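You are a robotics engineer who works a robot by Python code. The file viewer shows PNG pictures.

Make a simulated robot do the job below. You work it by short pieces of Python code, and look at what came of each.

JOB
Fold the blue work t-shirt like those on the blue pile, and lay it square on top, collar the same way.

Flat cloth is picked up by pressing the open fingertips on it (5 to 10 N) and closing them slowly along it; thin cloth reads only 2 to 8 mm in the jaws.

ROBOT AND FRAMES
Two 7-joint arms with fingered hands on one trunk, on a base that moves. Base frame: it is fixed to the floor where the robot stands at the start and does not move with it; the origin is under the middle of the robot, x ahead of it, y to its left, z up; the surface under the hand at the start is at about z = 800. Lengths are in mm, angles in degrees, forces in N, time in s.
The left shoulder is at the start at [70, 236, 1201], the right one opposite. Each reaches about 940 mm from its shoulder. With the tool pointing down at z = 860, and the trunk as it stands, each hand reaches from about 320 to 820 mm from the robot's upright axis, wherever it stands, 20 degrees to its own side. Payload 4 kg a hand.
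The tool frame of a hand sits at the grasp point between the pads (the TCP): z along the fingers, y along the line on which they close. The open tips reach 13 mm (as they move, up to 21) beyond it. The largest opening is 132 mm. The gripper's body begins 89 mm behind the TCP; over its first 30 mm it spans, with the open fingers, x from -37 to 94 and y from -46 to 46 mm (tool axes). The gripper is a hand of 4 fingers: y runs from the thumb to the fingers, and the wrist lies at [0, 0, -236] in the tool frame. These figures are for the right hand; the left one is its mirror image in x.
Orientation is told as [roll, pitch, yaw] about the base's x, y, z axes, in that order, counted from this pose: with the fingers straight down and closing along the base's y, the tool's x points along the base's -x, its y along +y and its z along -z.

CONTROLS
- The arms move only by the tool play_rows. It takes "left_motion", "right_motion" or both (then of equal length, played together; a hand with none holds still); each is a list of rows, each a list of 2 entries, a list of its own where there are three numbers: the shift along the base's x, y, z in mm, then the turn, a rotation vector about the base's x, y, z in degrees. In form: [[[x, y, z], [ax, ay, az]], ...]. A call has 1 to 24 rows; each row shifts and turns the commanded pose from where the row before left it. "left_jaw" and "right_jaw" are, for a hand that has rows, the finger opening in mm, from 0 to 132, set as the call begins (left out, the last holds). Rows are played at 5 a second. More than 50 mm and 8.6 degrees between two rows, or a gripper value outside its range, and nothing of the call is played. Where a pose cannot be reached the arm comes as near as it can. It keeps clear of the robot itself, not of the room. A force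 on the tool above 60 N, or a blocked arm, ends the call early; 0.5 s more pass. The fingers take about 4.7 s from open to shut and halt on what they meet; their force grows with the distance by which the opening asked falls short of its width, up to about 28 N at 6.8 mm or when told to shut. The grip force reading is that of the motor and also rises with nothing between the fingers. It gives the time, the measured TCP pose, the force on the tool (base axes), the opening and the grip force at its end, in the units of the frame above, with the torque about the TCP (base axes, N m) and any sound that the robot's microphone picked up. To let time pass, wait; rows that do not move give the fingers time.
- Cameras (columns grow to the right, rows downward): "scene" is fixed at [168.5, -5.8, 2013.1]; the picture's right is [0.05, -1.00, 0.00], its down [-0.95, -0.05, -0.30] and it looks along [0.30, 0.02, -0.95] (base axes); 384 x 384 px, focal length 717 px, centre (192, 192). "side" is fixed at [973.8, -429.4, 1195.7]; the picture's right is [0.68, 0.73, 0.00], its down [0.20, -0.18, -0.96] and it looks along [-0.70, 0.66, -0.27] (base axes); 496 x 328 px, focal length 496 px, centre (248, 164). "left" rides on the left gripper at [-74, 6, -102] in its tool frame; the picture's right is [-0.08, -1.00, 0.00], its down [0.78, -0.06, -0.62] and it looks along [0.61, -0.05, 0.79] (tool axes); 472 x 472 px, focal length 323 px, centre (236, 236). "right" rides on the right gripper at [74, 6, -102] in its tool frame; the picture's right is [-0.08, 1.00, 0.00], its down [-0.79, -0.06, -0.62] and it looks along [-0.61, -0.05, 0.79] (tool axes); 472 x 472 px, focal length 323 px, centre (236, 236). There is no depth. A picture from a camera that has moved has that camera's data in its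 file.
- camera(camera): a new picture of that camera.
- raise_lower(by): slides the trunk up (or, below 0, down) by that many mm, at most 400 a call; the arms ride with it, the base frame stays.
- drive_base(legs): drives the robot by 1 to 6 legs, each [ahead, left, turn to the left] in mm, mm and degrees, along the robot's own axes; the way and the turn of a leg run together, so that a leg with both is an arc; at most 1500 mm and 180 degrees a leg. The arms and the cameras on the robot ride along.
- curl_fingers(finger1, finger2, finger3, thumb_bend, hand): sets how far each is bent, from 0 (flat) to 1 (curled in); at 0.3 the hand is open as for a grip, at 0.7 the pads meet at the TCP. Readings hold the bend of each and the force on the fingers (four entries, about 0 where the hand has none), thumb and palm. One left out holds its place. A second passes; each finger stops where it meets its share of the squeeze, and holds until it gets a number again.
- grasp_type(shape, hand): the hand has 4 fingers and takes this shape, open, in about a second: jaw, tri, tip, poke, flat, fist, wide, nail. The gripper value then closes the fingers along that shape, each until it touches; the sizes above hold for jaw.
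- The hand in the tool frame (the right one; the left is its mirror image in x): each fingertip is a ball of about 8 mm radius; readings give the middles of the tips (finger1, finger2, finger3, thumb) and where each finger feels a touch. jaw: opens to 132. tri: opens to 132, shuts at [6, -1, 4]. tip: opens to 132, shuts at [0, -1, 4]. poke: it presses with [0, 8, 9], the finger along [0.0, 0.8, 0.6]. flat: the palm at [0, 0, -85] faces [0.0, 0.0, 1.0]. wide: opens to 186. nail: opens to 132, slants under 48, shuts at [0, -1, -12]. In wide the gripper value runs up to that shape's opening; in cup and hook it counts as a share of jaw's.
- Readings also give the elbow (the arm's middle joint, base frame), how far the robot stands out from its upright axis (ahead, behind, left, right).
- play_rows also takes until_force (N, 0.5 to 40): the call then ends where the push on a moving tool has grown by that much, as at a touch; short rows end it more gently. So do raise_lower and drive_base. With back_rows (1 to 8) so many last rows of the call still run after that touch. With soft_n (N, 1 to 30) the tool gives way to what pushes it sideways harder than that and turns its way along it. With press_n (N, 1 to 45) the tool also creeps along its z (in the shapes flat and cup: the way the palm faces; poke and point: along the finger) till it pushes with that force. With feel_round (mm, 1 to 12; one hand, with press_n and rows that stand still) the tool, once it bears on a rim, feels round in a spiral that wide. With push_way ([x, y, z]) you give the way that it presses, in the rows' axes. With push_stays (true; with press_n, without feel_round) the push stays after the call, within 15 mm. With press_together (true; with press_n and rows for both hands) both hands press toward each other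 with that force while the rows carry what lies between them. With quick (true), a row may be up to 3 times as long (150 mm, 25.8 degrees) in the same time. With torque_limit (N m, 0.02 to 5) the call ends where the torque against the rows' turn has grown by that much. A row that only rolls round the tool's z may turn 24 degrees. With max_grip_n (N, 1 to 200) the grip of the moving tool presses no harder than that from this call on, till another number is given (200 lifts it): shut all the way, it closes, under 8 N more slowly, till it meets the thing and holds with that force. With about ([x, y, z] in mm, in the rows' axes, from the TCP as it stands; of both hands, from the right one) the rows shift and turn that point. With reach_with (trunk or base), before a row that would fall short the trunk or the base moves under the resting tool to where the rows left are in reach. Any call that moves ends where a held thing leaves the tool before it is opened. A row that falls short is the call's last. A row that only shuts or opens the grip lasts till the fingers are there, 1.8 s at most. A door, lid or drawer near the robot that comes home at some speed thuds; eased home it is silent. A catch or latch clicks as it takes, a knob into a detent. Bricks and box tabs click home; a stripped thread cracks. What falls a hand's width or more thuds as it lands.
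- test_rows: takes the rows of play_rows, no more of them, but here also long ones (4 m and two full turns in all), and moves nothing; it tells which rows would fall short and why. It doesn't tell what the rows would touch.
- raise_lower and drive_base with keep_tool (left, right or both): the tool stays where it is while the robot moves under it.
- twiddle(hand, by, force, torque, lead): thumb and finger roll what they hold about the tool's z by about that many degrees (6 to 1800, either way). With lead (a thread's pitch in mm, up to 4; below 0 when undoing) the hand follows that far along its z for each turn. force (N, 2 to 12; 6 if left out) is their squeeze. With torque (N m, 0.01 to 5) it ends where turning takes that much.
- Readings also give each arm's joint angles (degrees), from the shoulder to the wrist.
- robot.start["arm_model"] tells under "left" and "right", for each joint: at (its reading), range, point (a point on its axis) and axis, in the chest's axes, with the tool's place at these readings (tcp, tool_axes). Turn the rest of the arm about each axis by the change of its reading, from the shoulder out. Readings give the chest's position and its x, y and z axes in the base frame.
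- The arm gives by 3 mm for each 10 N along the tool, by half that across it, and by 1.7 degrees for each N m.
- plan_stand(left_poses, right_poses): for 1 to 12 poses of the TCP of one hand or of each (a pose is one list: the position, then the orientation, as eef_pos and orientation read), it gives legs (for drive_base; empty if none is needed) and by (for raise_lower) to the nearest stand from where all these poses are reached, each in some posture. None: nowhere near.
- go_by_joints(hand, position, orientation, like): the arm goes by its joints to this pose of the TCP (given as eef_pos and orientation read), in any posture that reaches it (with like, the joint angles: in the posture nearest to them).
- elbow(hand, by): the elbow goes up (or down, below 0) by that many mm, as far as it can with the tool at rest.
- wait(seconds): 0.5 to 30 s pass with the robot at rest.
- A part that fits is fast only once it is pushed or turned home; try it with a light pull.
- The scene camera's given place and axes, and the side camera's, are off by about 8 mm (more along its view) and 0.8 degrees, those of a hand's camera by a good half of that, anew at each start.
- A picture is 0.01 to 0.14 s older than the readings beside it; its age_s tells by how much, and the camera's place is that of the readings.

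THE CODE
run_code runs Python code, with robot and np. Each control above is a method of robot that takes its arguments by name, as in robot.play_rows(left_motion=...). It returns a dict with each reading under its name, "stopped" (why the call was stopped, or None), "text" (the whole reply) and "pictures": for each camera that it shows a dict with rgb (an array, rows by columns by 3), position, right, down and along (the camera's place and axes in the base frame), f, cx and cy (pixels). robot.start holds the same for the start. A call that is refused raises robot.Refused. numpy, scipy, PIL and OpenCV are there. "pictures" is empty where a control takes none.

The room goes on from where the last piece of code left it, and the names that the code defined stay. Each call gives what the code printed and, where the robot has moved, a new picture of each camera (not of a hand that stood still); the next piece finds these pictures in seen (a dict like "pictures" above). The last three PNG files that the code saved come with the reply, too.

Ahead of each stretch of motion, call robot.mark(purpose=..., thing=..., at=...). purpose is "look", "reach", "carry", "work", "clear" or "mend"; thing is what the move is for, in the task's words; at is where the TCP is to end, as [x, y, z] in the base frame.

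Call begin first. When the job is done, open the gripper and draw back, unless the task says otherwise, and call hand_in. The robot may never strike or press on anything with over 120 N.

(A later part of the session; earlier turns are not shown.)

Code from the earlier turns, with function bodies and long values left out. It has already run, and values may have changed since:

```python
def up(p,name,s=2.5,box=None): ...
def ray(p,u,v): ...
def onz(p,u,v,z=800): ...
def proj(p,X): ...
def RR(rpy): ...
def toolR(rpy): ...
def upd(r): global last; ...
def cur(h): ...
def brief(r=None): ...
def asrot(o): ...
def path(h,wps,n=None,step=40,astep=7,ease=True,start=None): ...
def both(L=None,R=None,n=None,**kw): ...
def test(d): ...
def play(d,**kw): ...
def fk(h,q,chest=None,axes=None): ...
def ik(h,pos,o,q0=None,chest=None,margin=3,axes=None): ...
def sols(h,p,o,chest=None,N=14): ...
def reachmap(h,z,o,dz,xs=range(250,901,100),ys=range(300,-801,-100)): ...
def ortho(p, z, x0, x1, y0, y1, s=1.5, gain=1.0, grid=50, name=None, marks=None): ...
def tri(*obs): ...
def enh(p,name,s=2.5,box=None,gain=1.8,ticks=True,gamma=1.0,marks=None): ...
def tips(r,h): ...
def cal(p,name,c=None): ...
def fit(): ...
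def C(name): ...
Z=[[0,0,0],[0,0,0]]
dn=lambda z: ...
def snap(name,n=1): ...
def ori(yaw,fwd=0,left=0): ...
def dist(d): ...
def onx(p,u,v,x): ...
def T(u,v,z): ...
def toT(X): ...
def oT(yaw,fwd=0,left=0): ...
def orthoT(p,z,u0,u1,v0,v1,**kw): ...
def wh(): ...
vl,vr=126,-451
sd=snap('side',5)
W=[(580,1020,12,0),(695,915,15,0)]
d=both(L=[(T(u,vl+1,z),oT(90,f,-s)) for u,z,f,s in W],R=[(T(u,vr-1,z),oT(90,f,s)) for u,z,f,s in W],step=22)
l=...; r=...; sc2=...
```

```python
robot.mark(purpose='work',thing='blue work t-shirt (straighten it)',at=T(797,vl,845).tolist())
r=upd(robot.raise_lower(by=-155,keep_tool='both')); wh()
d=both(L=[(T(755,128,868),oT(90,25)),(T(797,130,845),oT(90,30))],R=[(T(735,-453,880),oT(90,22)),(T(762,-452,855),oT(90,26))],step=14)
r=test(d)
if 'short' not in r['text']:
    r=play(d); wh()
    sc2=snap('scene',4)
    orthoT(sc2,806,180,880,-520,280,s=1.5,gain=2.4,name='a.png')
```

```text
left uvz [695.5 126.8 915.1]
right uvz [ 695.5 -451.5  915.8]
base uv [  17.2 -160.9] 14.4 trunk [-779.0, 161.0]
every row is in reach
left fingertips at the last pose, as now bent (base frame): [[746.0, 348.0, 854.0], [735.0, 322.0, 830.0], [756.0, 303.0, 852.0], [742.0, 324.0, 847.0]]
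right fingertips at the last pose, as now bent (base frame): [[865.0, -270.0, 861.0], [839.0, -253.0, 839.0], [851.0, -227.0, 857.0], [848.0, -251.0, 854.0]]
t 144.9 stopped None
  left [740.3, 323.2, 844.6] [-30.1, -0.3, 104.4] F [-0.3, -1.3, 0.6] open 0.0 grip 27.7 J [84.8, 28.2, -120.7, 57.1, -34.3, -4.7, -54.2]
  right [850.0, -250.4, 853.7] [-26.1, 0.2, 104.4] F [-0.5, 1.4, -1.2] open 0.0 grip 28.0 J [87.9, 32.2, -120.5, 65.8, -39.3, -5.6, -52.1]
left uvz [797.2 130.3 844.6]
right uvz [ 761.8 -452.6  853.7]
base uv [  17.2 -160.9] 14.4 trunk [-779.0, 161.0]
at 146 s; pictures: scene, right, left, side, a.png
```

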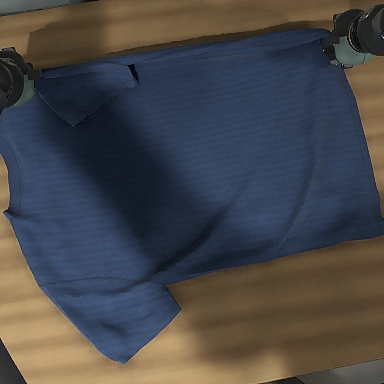

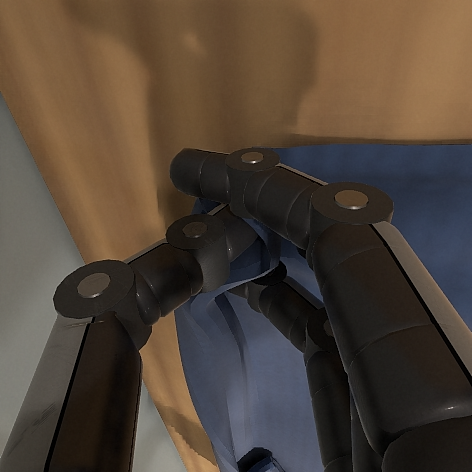

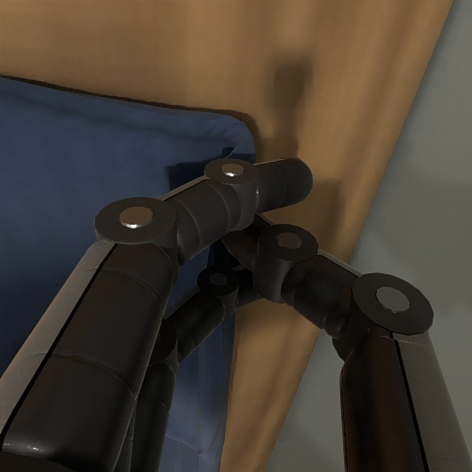

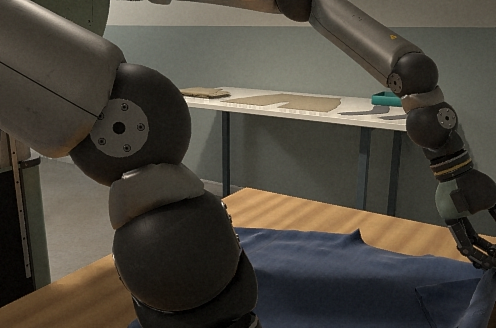

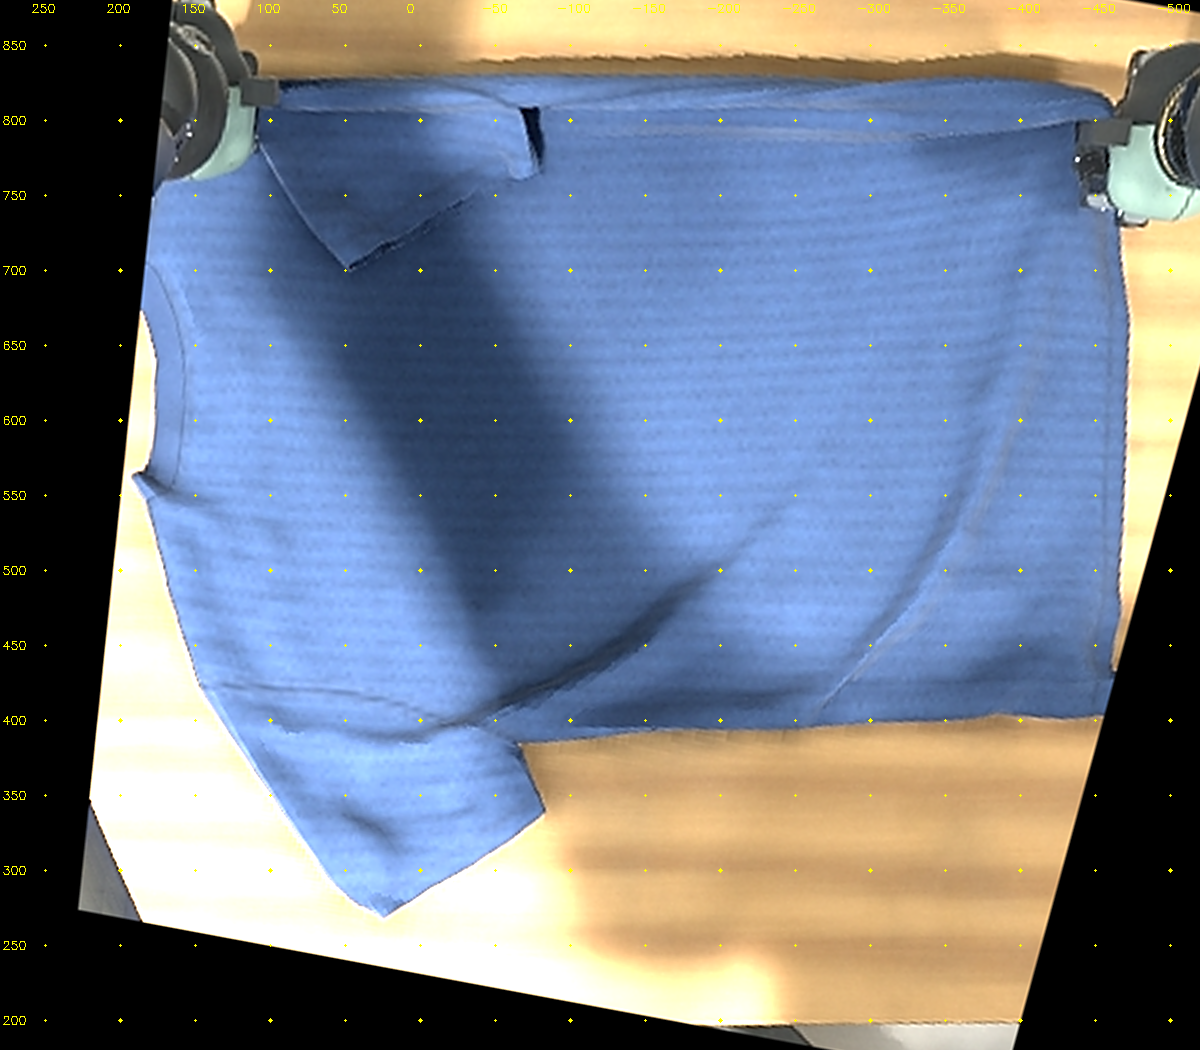

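```python
robot.mark(purpose='work',thing='blue work t-shirt (fold the far side in)',at=T(700,128,834).tolist())
d=both(L=[(T(755,128,900),oT(90,22)),(T(690,128,938),oT(90,12)),(T(640,128,940),oT(90,5))],R=[(T(745,-452,880),oT(90,30)),(T(712,-452,900),oT(90,35)),(T(685,-452,900),oT(90,38))],step=16)
r=test(d)
if 'short' not in r['text']:
    r=play(d); wh()
    sc2=snap('scene',3)
    orthoT(sc2,806,180,880,-520,280,s=1.5,gain=2.4,name='a.png')
```

```text
every row is in reach
left fingertips at the last pose, as now bent (base frame): [[597.0, 308.0, 943.0], [577.0, 279.0, 929.0], [606.0, 263.0, 942.0], [591.0, 283.0, 941.0]]
right fingertips at the last pose, as now bent (base frame): [[789.0, -289.0, 909.0], [768.0, -271.0, 884.0], [776.0, -245.0, 905.0], [774.0, -269.0, 900.0]]
t 149.5 stopped None
  left [589.1, 281.6, 940.3] [-5.2, 0.1, 104.6] F [0.3, -1.1, 0.2] open 0.0 grip 28.1 J [101.7, 37.9, -119.0, 82.2, -65.5, 8.3, -44.9]
  right [775.3, -269.1, 900.4] [-37.7, 0.2, 104.3] F [-0.3, 1.0, -1.1] open 0.0 grip 27.8 J [93.8, 49.8, -122.6, 99.3, -32.4, -29.4, -49.7]
left uvz [640.4 127.4 940.3]
right uvz [ 684.8 -452.3  900.4]
base uv [  17.2 -160.9] 14.4 trunk [-779.0, 161.0]
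at 150 s; pictures: scene, right, left, side, a.png
```

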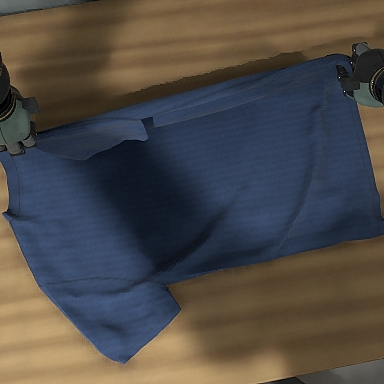

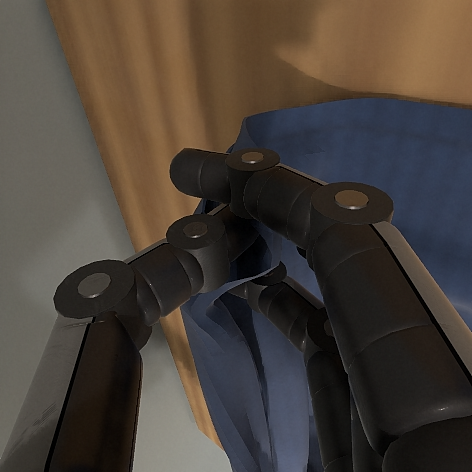

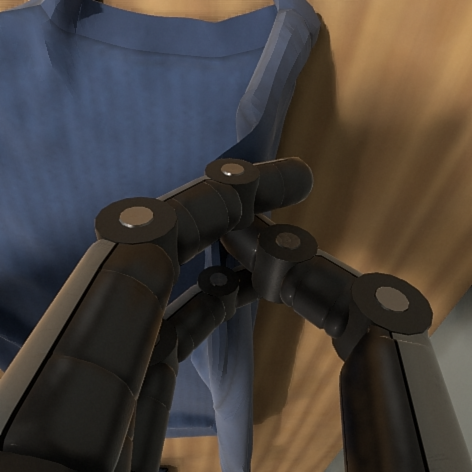

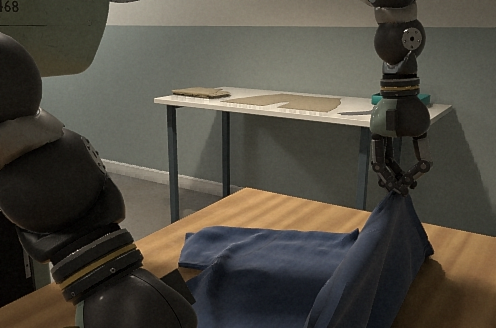

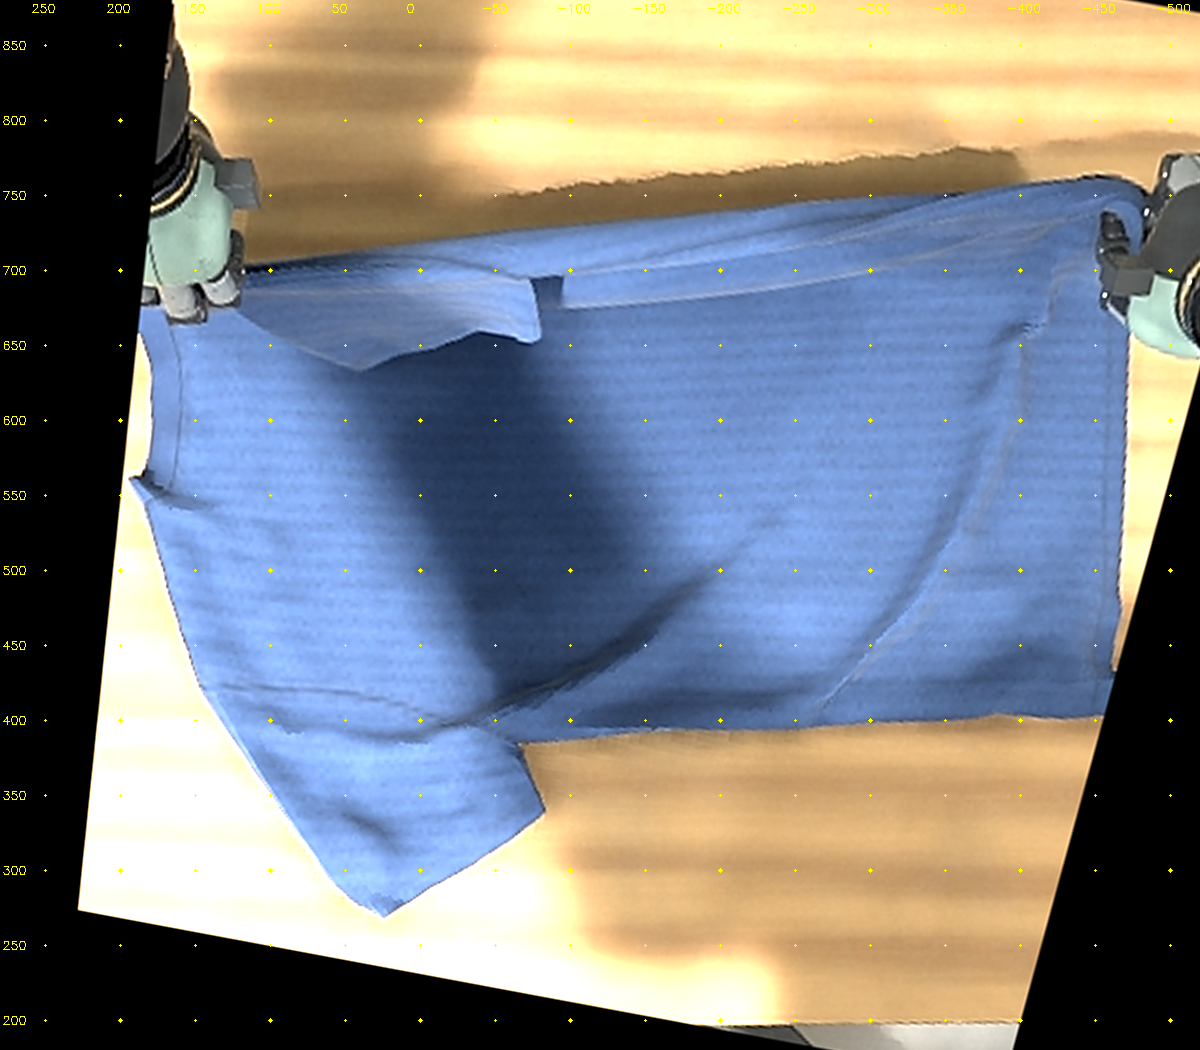

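```python
d=both(L=[(T(668,128,885),oT(90,8)),(T(695,128,850),oT(90,10)),(T(705,128,834),oT(90,10))],R=[(T(698,-452,875),oT(90,40)),(T(712,-452,852),oT(90,43)),(T(718,-452,838),oT(90,45))],step=14)
r=test(d)
if 'short' not in r['text']:
    r=play(d); wh()
    sc2=snap('scene',3); l=snap('left',2); rr=snap('right',2)
    orthoT(sc2,812,380,880,-520,280,s=1.5,gain=2.4,name='a.png')
    orthoT(l,812,520,820,0,260,s=3,gain=2.4,name='b.png')
    enh(rr,'c.png',2.2,None,2.4)
```

```text
every row is in reach
left fingertips at the last pose, as now bent (base frame): [[659.0, 324.0, 838.0], [641.0, 296.0, 822.0], [669.0, 279.0, 837.0], [652.0, 299.0, 835.0]]
right fingertips at the last pose, as now bent (base frame): [[820.0, -281.0, 847.0], [802.0, -262.0, 820.0], [807.0, -237.0, 843.0], [806.0, -261.0, 837.0]]
t 156.4 stopped None
  left [651.4, 298.5, 834.0] [-9.8, 0.1, 104.1] F [0.5, -0.7, 0.7] open 0.0 grip 28.3 J [87.9, 27.8, -121.2, 59.8, -52.4, 7.9, -52.5]
  right [808.4, -260.1, 838.0] [-45.2, -0.1, 104.1] F [-0.6, 1.1, -0.9] open 0.0 grip 27.8 J [82.1, 45.5, -123.0, 88.7, -13.0, -33.0, -59.7]
left uvz [704.9 128.4 834. ]
right uvz [ 719.1 -451.7  838. ]
base uv [  17.2 -160.9] 14.4 trunk [-779.0, 161.0]
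at 156 s; pictures: scene, right, left, side, a.png, b.png, c.png
```

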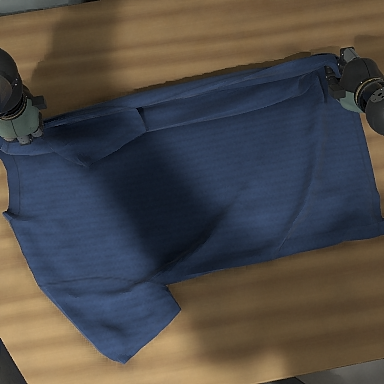

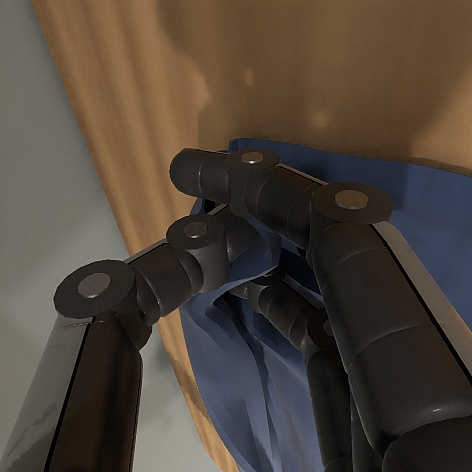

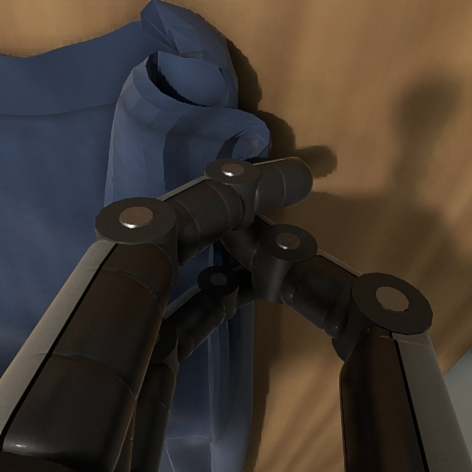

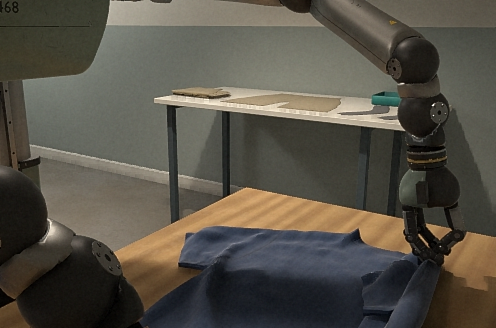

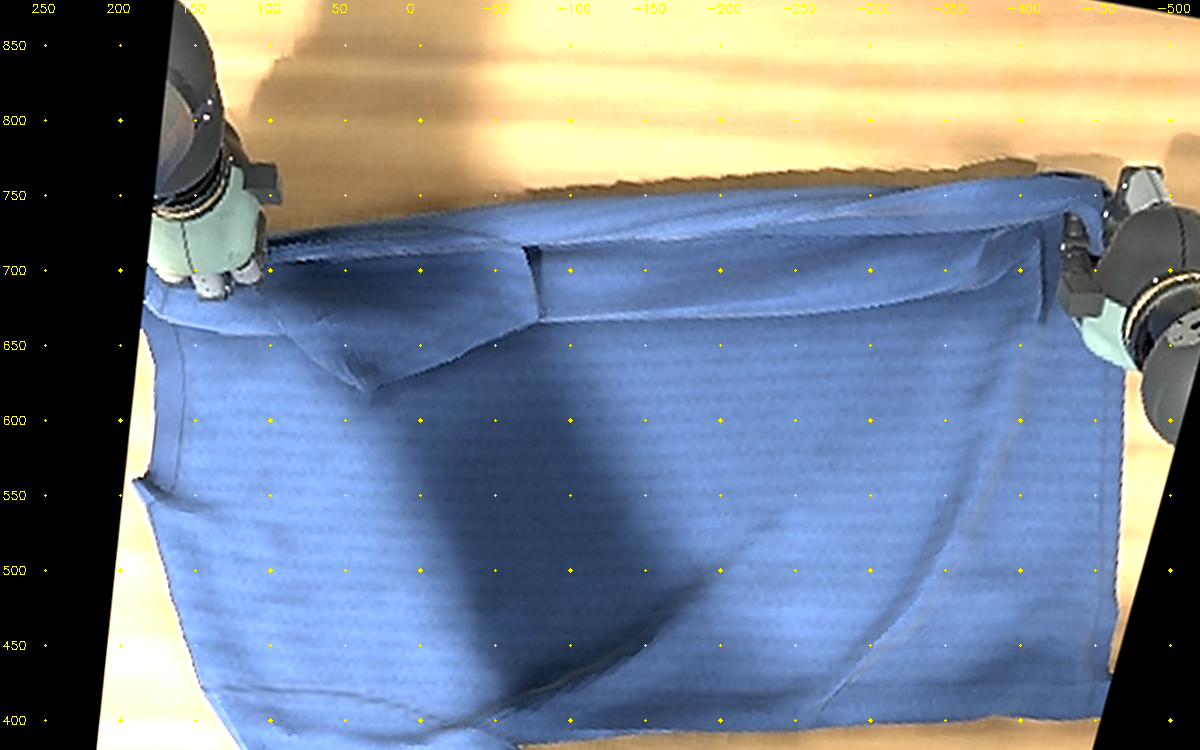

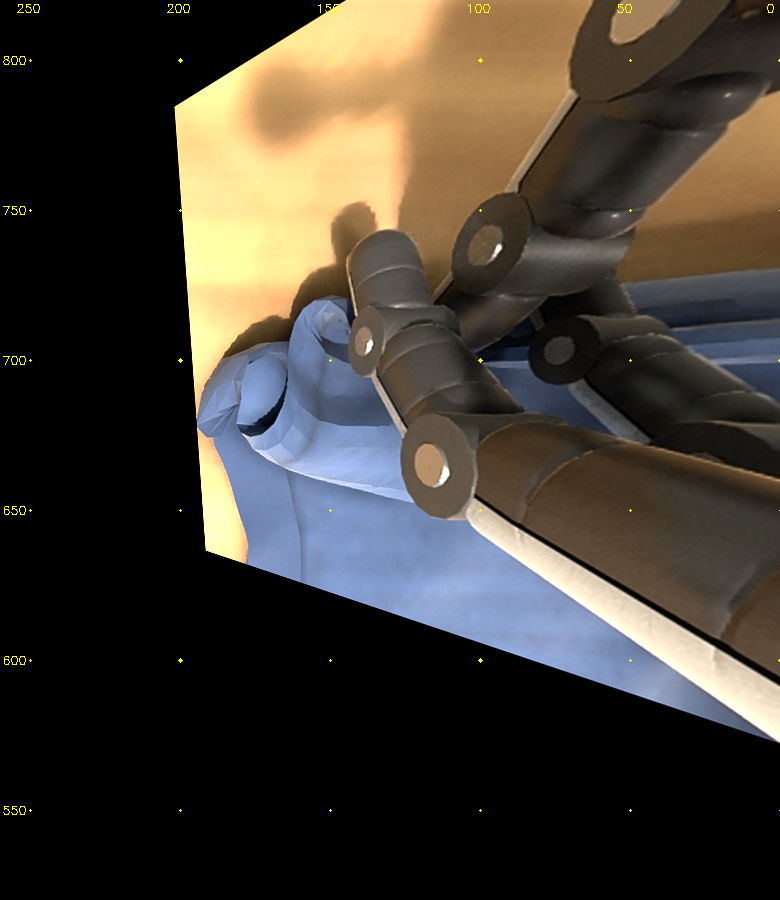

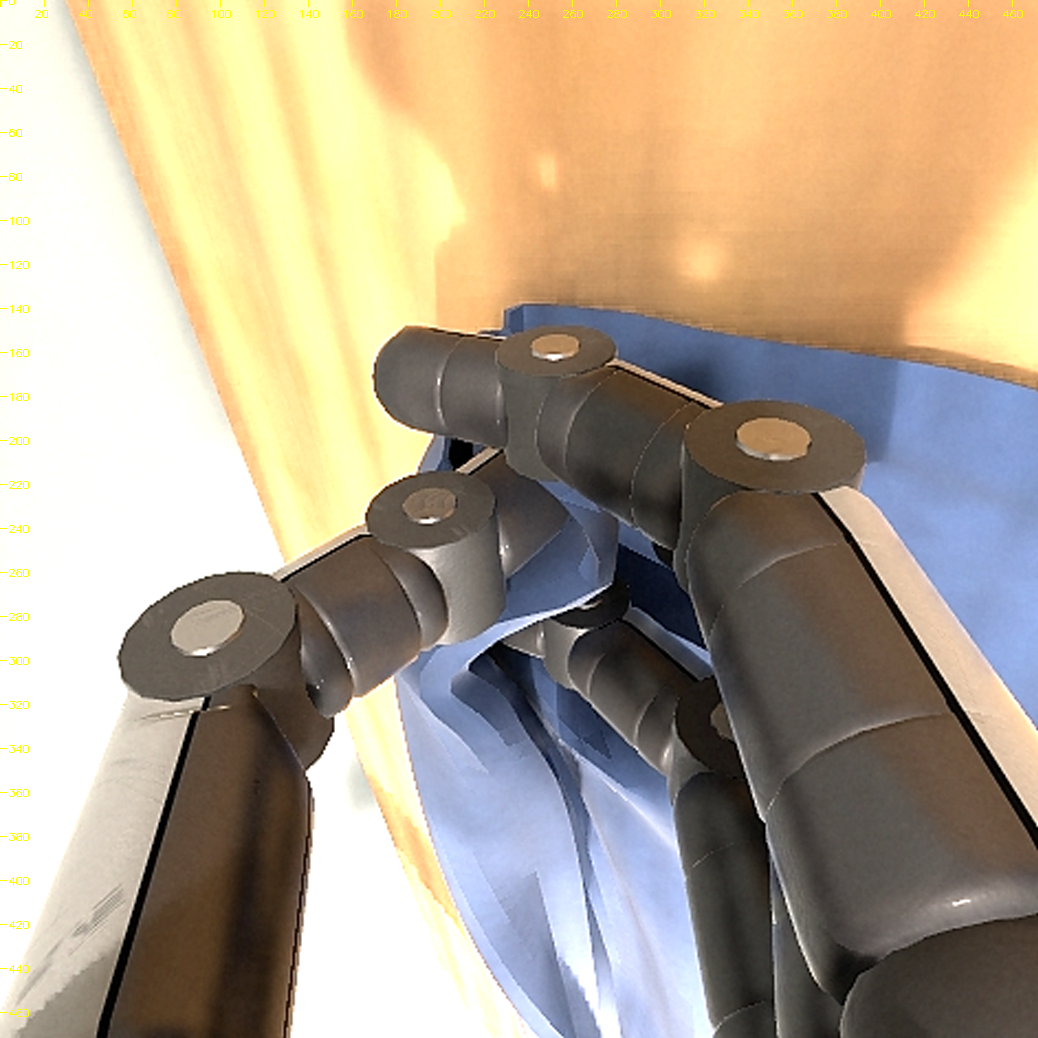

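```python
robot.mark(purpose='mend',thing='blue work t-shirt (pull out the pleat)',at=T(800,130,843).tolist())
d=both(L=[(T(745,131,865),oT(90,20)),(T(802,133,843),oT(90,30))],R=[(T(745,-452,858),oT(90,38)),(T(775,-452,848),oT(90,35))],step=14)
r=test(d)
if 'short' not in r['text']:
    r=play(d); wh()
    sc2=snap('scene',3); l=snap('left',2); rr=snap('right',2)
    orthoT(sc2,812,250,880,-520,280,s=1.5,gain=2.4,name='a.png')
    orthoT(l,812,600,860,0,260,s=3,gain=2.4,name='b.png')
```

```text
every row is in reach
left fingertips at the last pose, as now bent (base frame): [[750.0, 352.0, 852.0], [738.0, 326.0, 828.0], [760.0, 307.0, 850.0], [745.0, 327.0, 844.0]]
right fingertips at the last pose, as now bent (base frame): [[875.0, -267.0, 856.0], [853.0, -249.0, 832.0], [862.0, -223.0, 852.0], [860.0, -247.0, 848.0]]
t 158.9 stopped None
  left [744.8, 327.3, 843.2] [-30.0, 0.0, 104.4] F [0.6, -1.6, 0.3] open 0.0 grip 28.2 J [84.4, 27.3, -121.2, 54.7, -33.7, -2.9, -54.5]
  right [861.8, -246.4, 848.7] [-35.2, -0.4, 104.4] F [-0.4, 1.2, -1.2] open 0.0 grip 27.8 J [83.9, 36.3, -117.4, 70.5, -29.9, -15.5, -55.8]
left uvz [802.6 133.2 843.2]
right uvz [ 774.2 -451.6  848.7]
base uv [  17.2 -160.9] 14.4 trunk [-779.0, 161.0]
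at 159 s; pictures: scene, right, left, side, a.png, b.png
```

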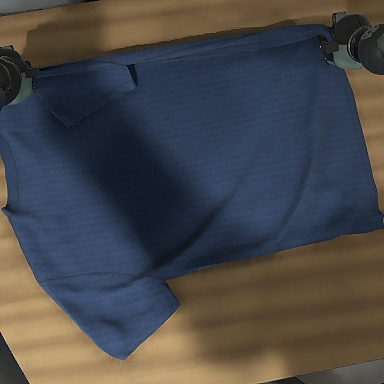

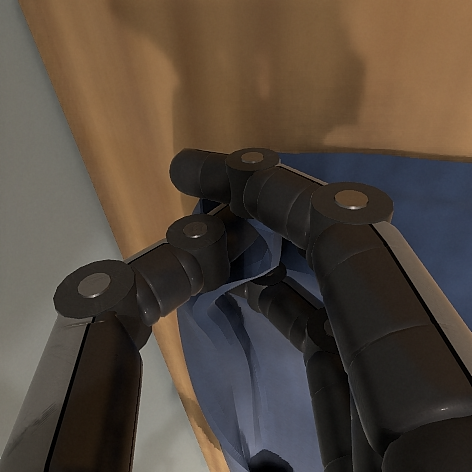

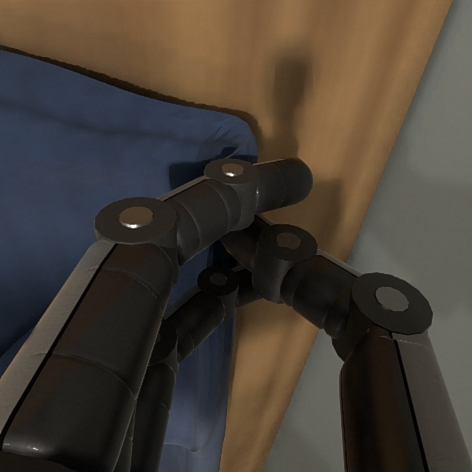

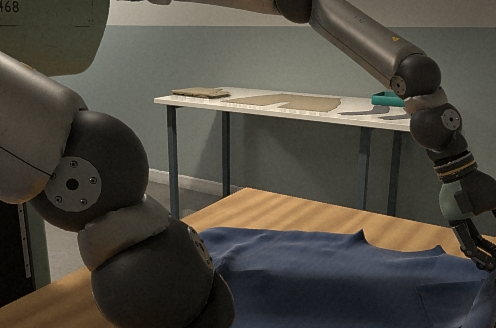

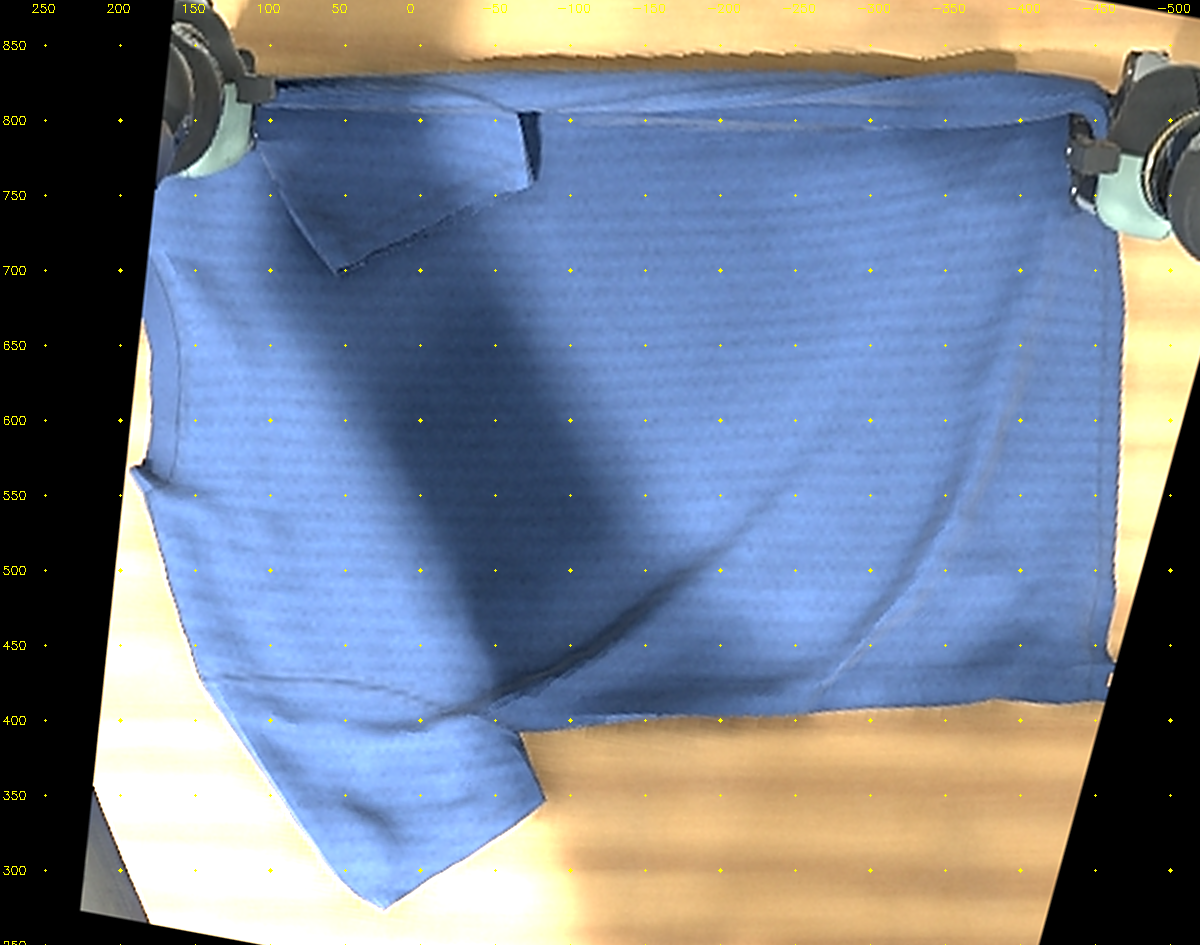

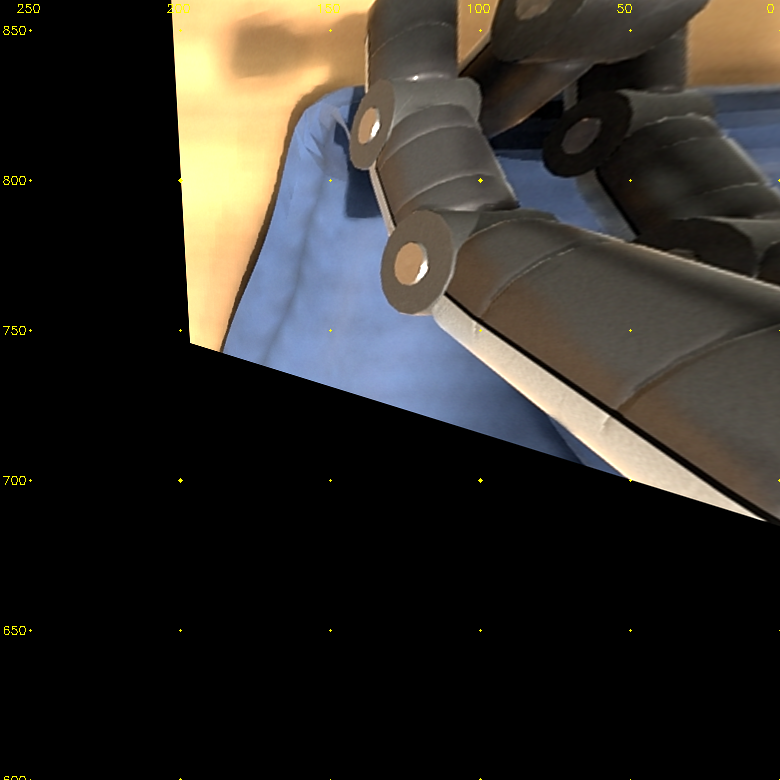

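```python
robot.mark(purpose='work',thing='blue work t-shirt (fold the far side in)',at=T(715,132,840).tolist())
d=both(L=[(T(775,133,858),oT(90,28)),(T(745,133,855),oT(90,26)),(T(715,133,842),oT(90,25))],R=[(T(750,-452,860),oT(90,40)),(T(720,-452,857),oT(90,43)),(T(692,-452,846),oT(90,45))],step=12)
r=play(d); wh()
sc2=snap('scene',3); l=snap('left',2); rr=snap('right',2)
orthoT(sc2,822,250,880,-520,280,s=1.5,gain=2.4,name='a.png')
orthoT(l,822,560,820,0,260,s=3,gain=2.4,name='b.png')
enh(rr,'c.png',2.2,None,2.4)
```

```text
t 161.7 stopped None
  left [659.7, 305.8, 842.2] [-25.5, -0.2, 104.5] F [0.3, -1.0, 0.3] open 0.0 grip 28.0 J [89.2, 37.8, -122.4, 77.7, -38.5, -11.3, -49.0]
  right [782.3, -267.7, 845.4] [-44.8, 0.5, 104.1] F [-0.4, 1.6, -1.0] open 0.0 grip 28.0 J [83.2, 48.9, -123.3, 95.2, -14.1, -36.6, -60.3]
left uvz [714.8 133.4 842.2]
right uvz [ 691.9 -452.6  845.4]
base uv [  17.2 -160.9] 14.4 trunk [-779.0, 161.0]
at 162 s; pictures: scene, right, left, side, a.png, b.png, c.png
```

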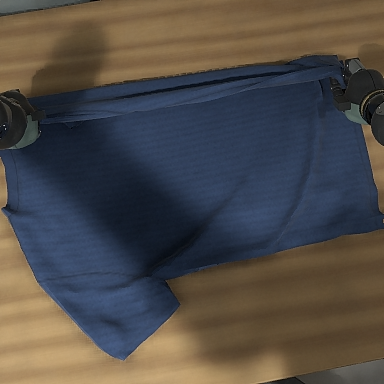

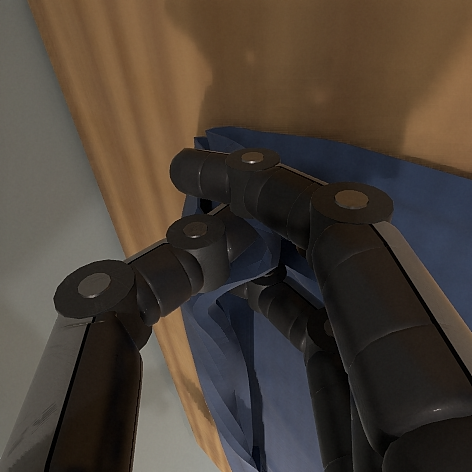

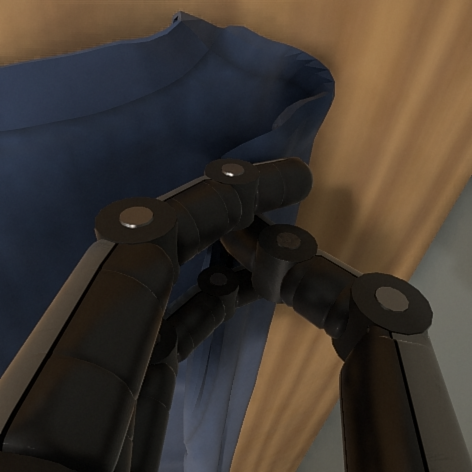

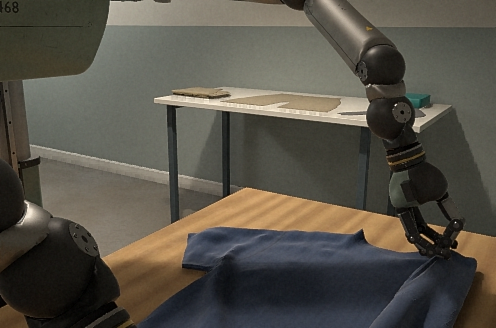

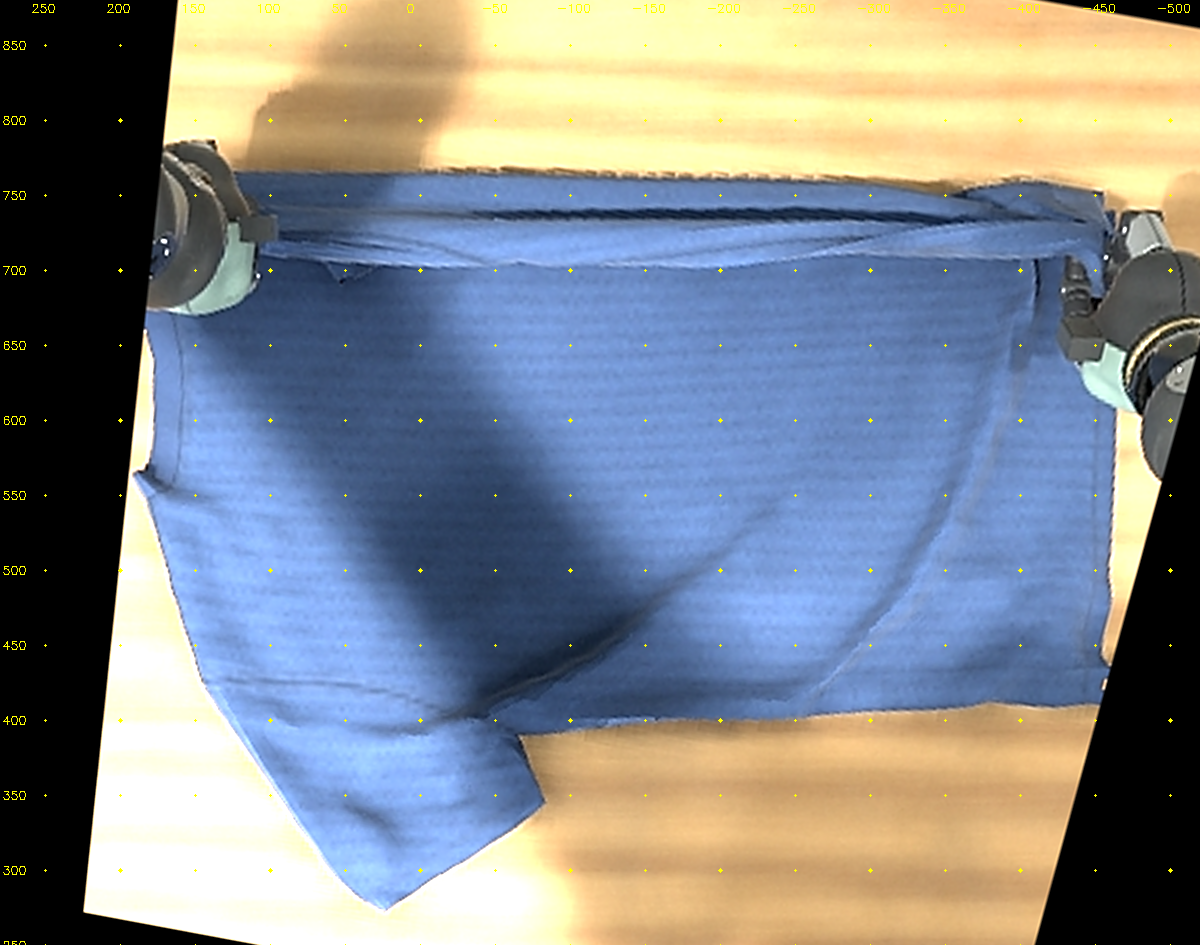

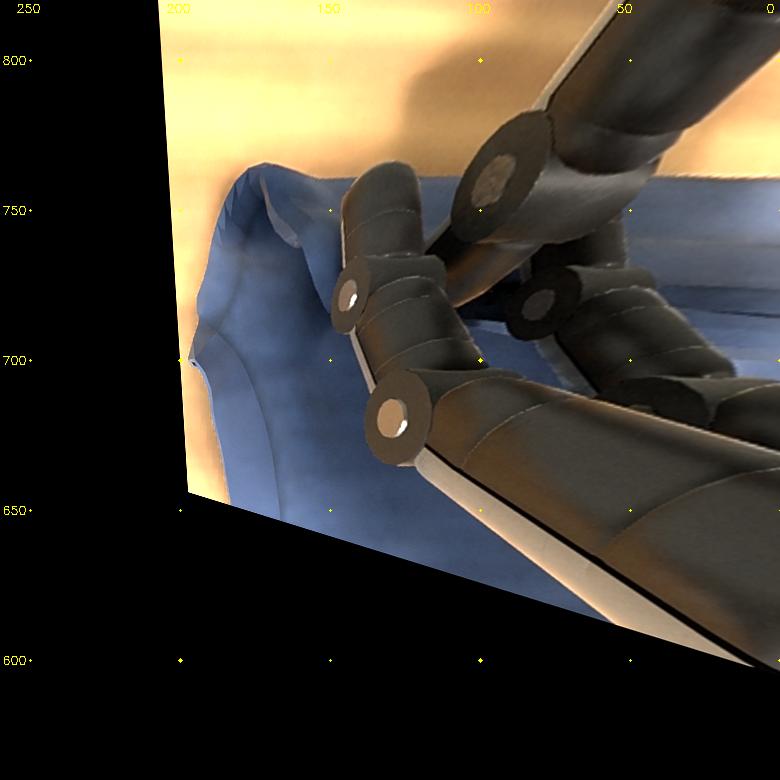

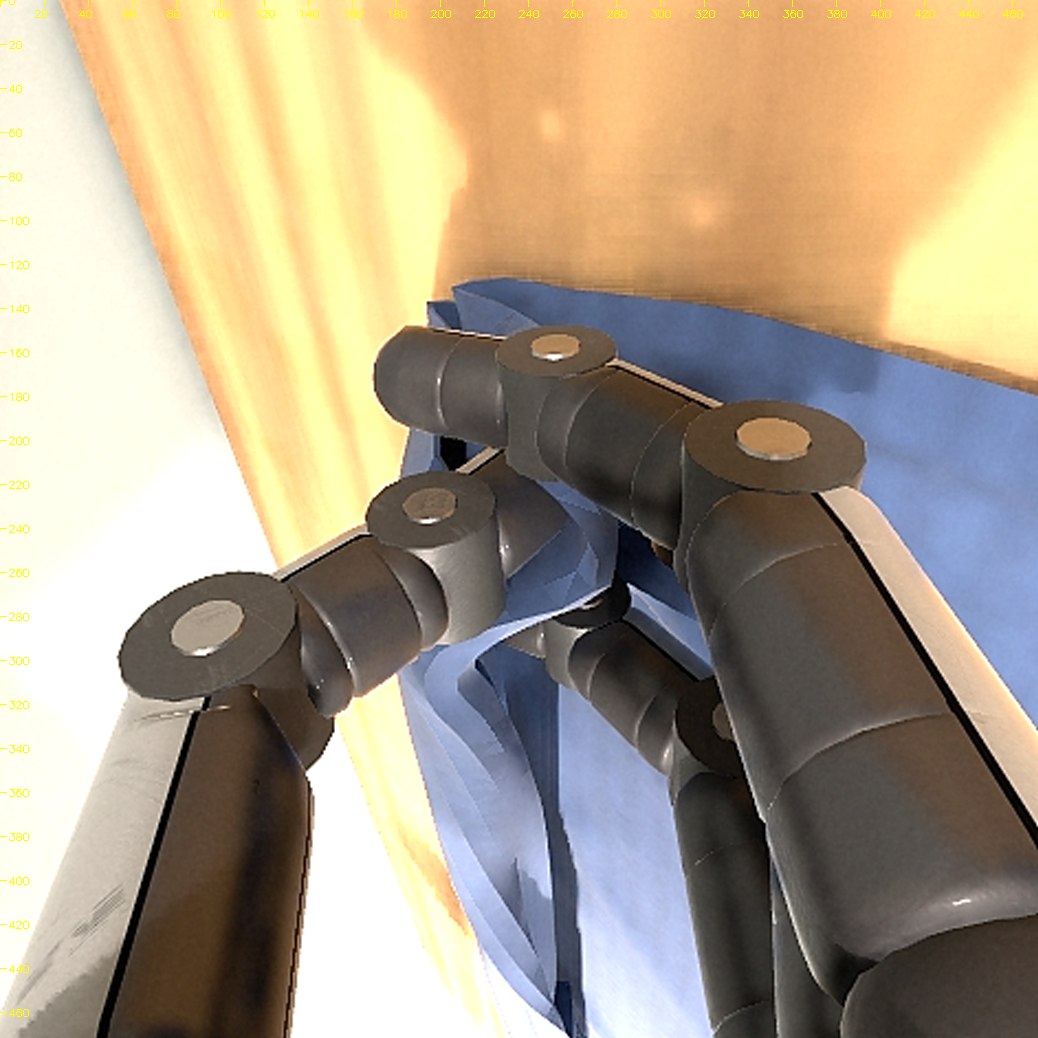

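```python
robot.mark(purpose='mend',thing='blue work t-shirt (free the rolled-under sleeve)',at=T(797,133,838).tolist())
d=both(L=[(T(755,133,853),oT(90,25)),(T(797,133,838),oT(90,22))],R=[(T(720,-452,852),oT(90,45)),(T(745,-452,850),oT(90,45))],step=14)
r=test(d)
if 'short' not in r['text']:
    r=play(d)
    r=play({'left_motion':[Z]*7},left_jaw=45)
    d=both(L=[(T(785,130,880),oT(90,18)),(T(715,70,900),oT(60,5))],step=25)
    r=play(d); wh()
    sc2=snap('scene',3); l=snap('left',3)
    orthoT(sc2,812,250,880,-520,280,s=1.5,gain=2.4,name='a.png')
    enh(l,'b.png',2.2,None,2.6)
```

```text
every row is in reach
left fingertips at the last pose, as now bent (base frame): [[746.0, 351.0, 844.0], [731.0, 323.0, 823.0], [756.0, 306.0, 843.0], [740.0, 326.0, 839.0]]
right fingertips at the last pose, as now bent (base frame): [[846.0, -275.0, 859.0], [828.0, -255.0, 832.0], [833.0, -230.0, 855.0], [832.0, -254.0, 849.0]]
t 164.3 stopped None
  left [740.1, 324.9, 837.8] [-21.7, 0.1, 104.1] F [0.2, -1.3, 0.4] open 0.0 grip 28.0 J [83.7, 20.5, -122.4, 41.8, -41.5, 9.5, -56.6]
  right [833.8, -253.8, 849.8] [-44.8, 0.0, 104.1] F [-0.4, 1.6, -1.1] open 0.0 grip 28.0 J [82.4, 43.6, -120.1, 84.2, -16.7, -29.8, -59.3]
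t 167.0 stopped None
  left [740.1, 325.8, 837.6] [-21.7, 0.1, 104.2] F [0.3, -0.5, 0.3] open 45.4 grip 0.0 J [83.7, 20.5, -122.4, 41.7, -41.4, 9.5, -56.6]
  right [834.0, -253.9, 849.7] [-44.8, 0.0, 104.1] F [-0.3, 0.6, -1.2] open 0.0 grip 27.9 J [82.4, 43.6, -120.1, 84.2, -16.7, -29.8, -59.3]
t 169.4 stopped None
  left [675.4, 244.8, 899.9] [-4.2, -2.6, 74.5] F [0.4, 0.1, 0.2] open 45.0 grip 0.0 J [96.6, 17.5, -128.9, 56.3, -57.3, 21.3, -75.2]
  right [834.0, -254.1, 849.6] [-44.8, -0.1, 104.1] F [-0.4, 0.6, -1.1] open 0.0 grip 28.2 J [82.3, 43.6, -120.1, 84.2, -16.7, -29.8, -59.3]
left uvz [714.9  70.4 899.9]
right uvz [ 745.4 -452.2  849.6]
base uv [  17.2 -160.9] 14.4 trunk [-779.0, 161.0]
at 169 s; pictures: scene, right, left, side, a.png, b.png
```

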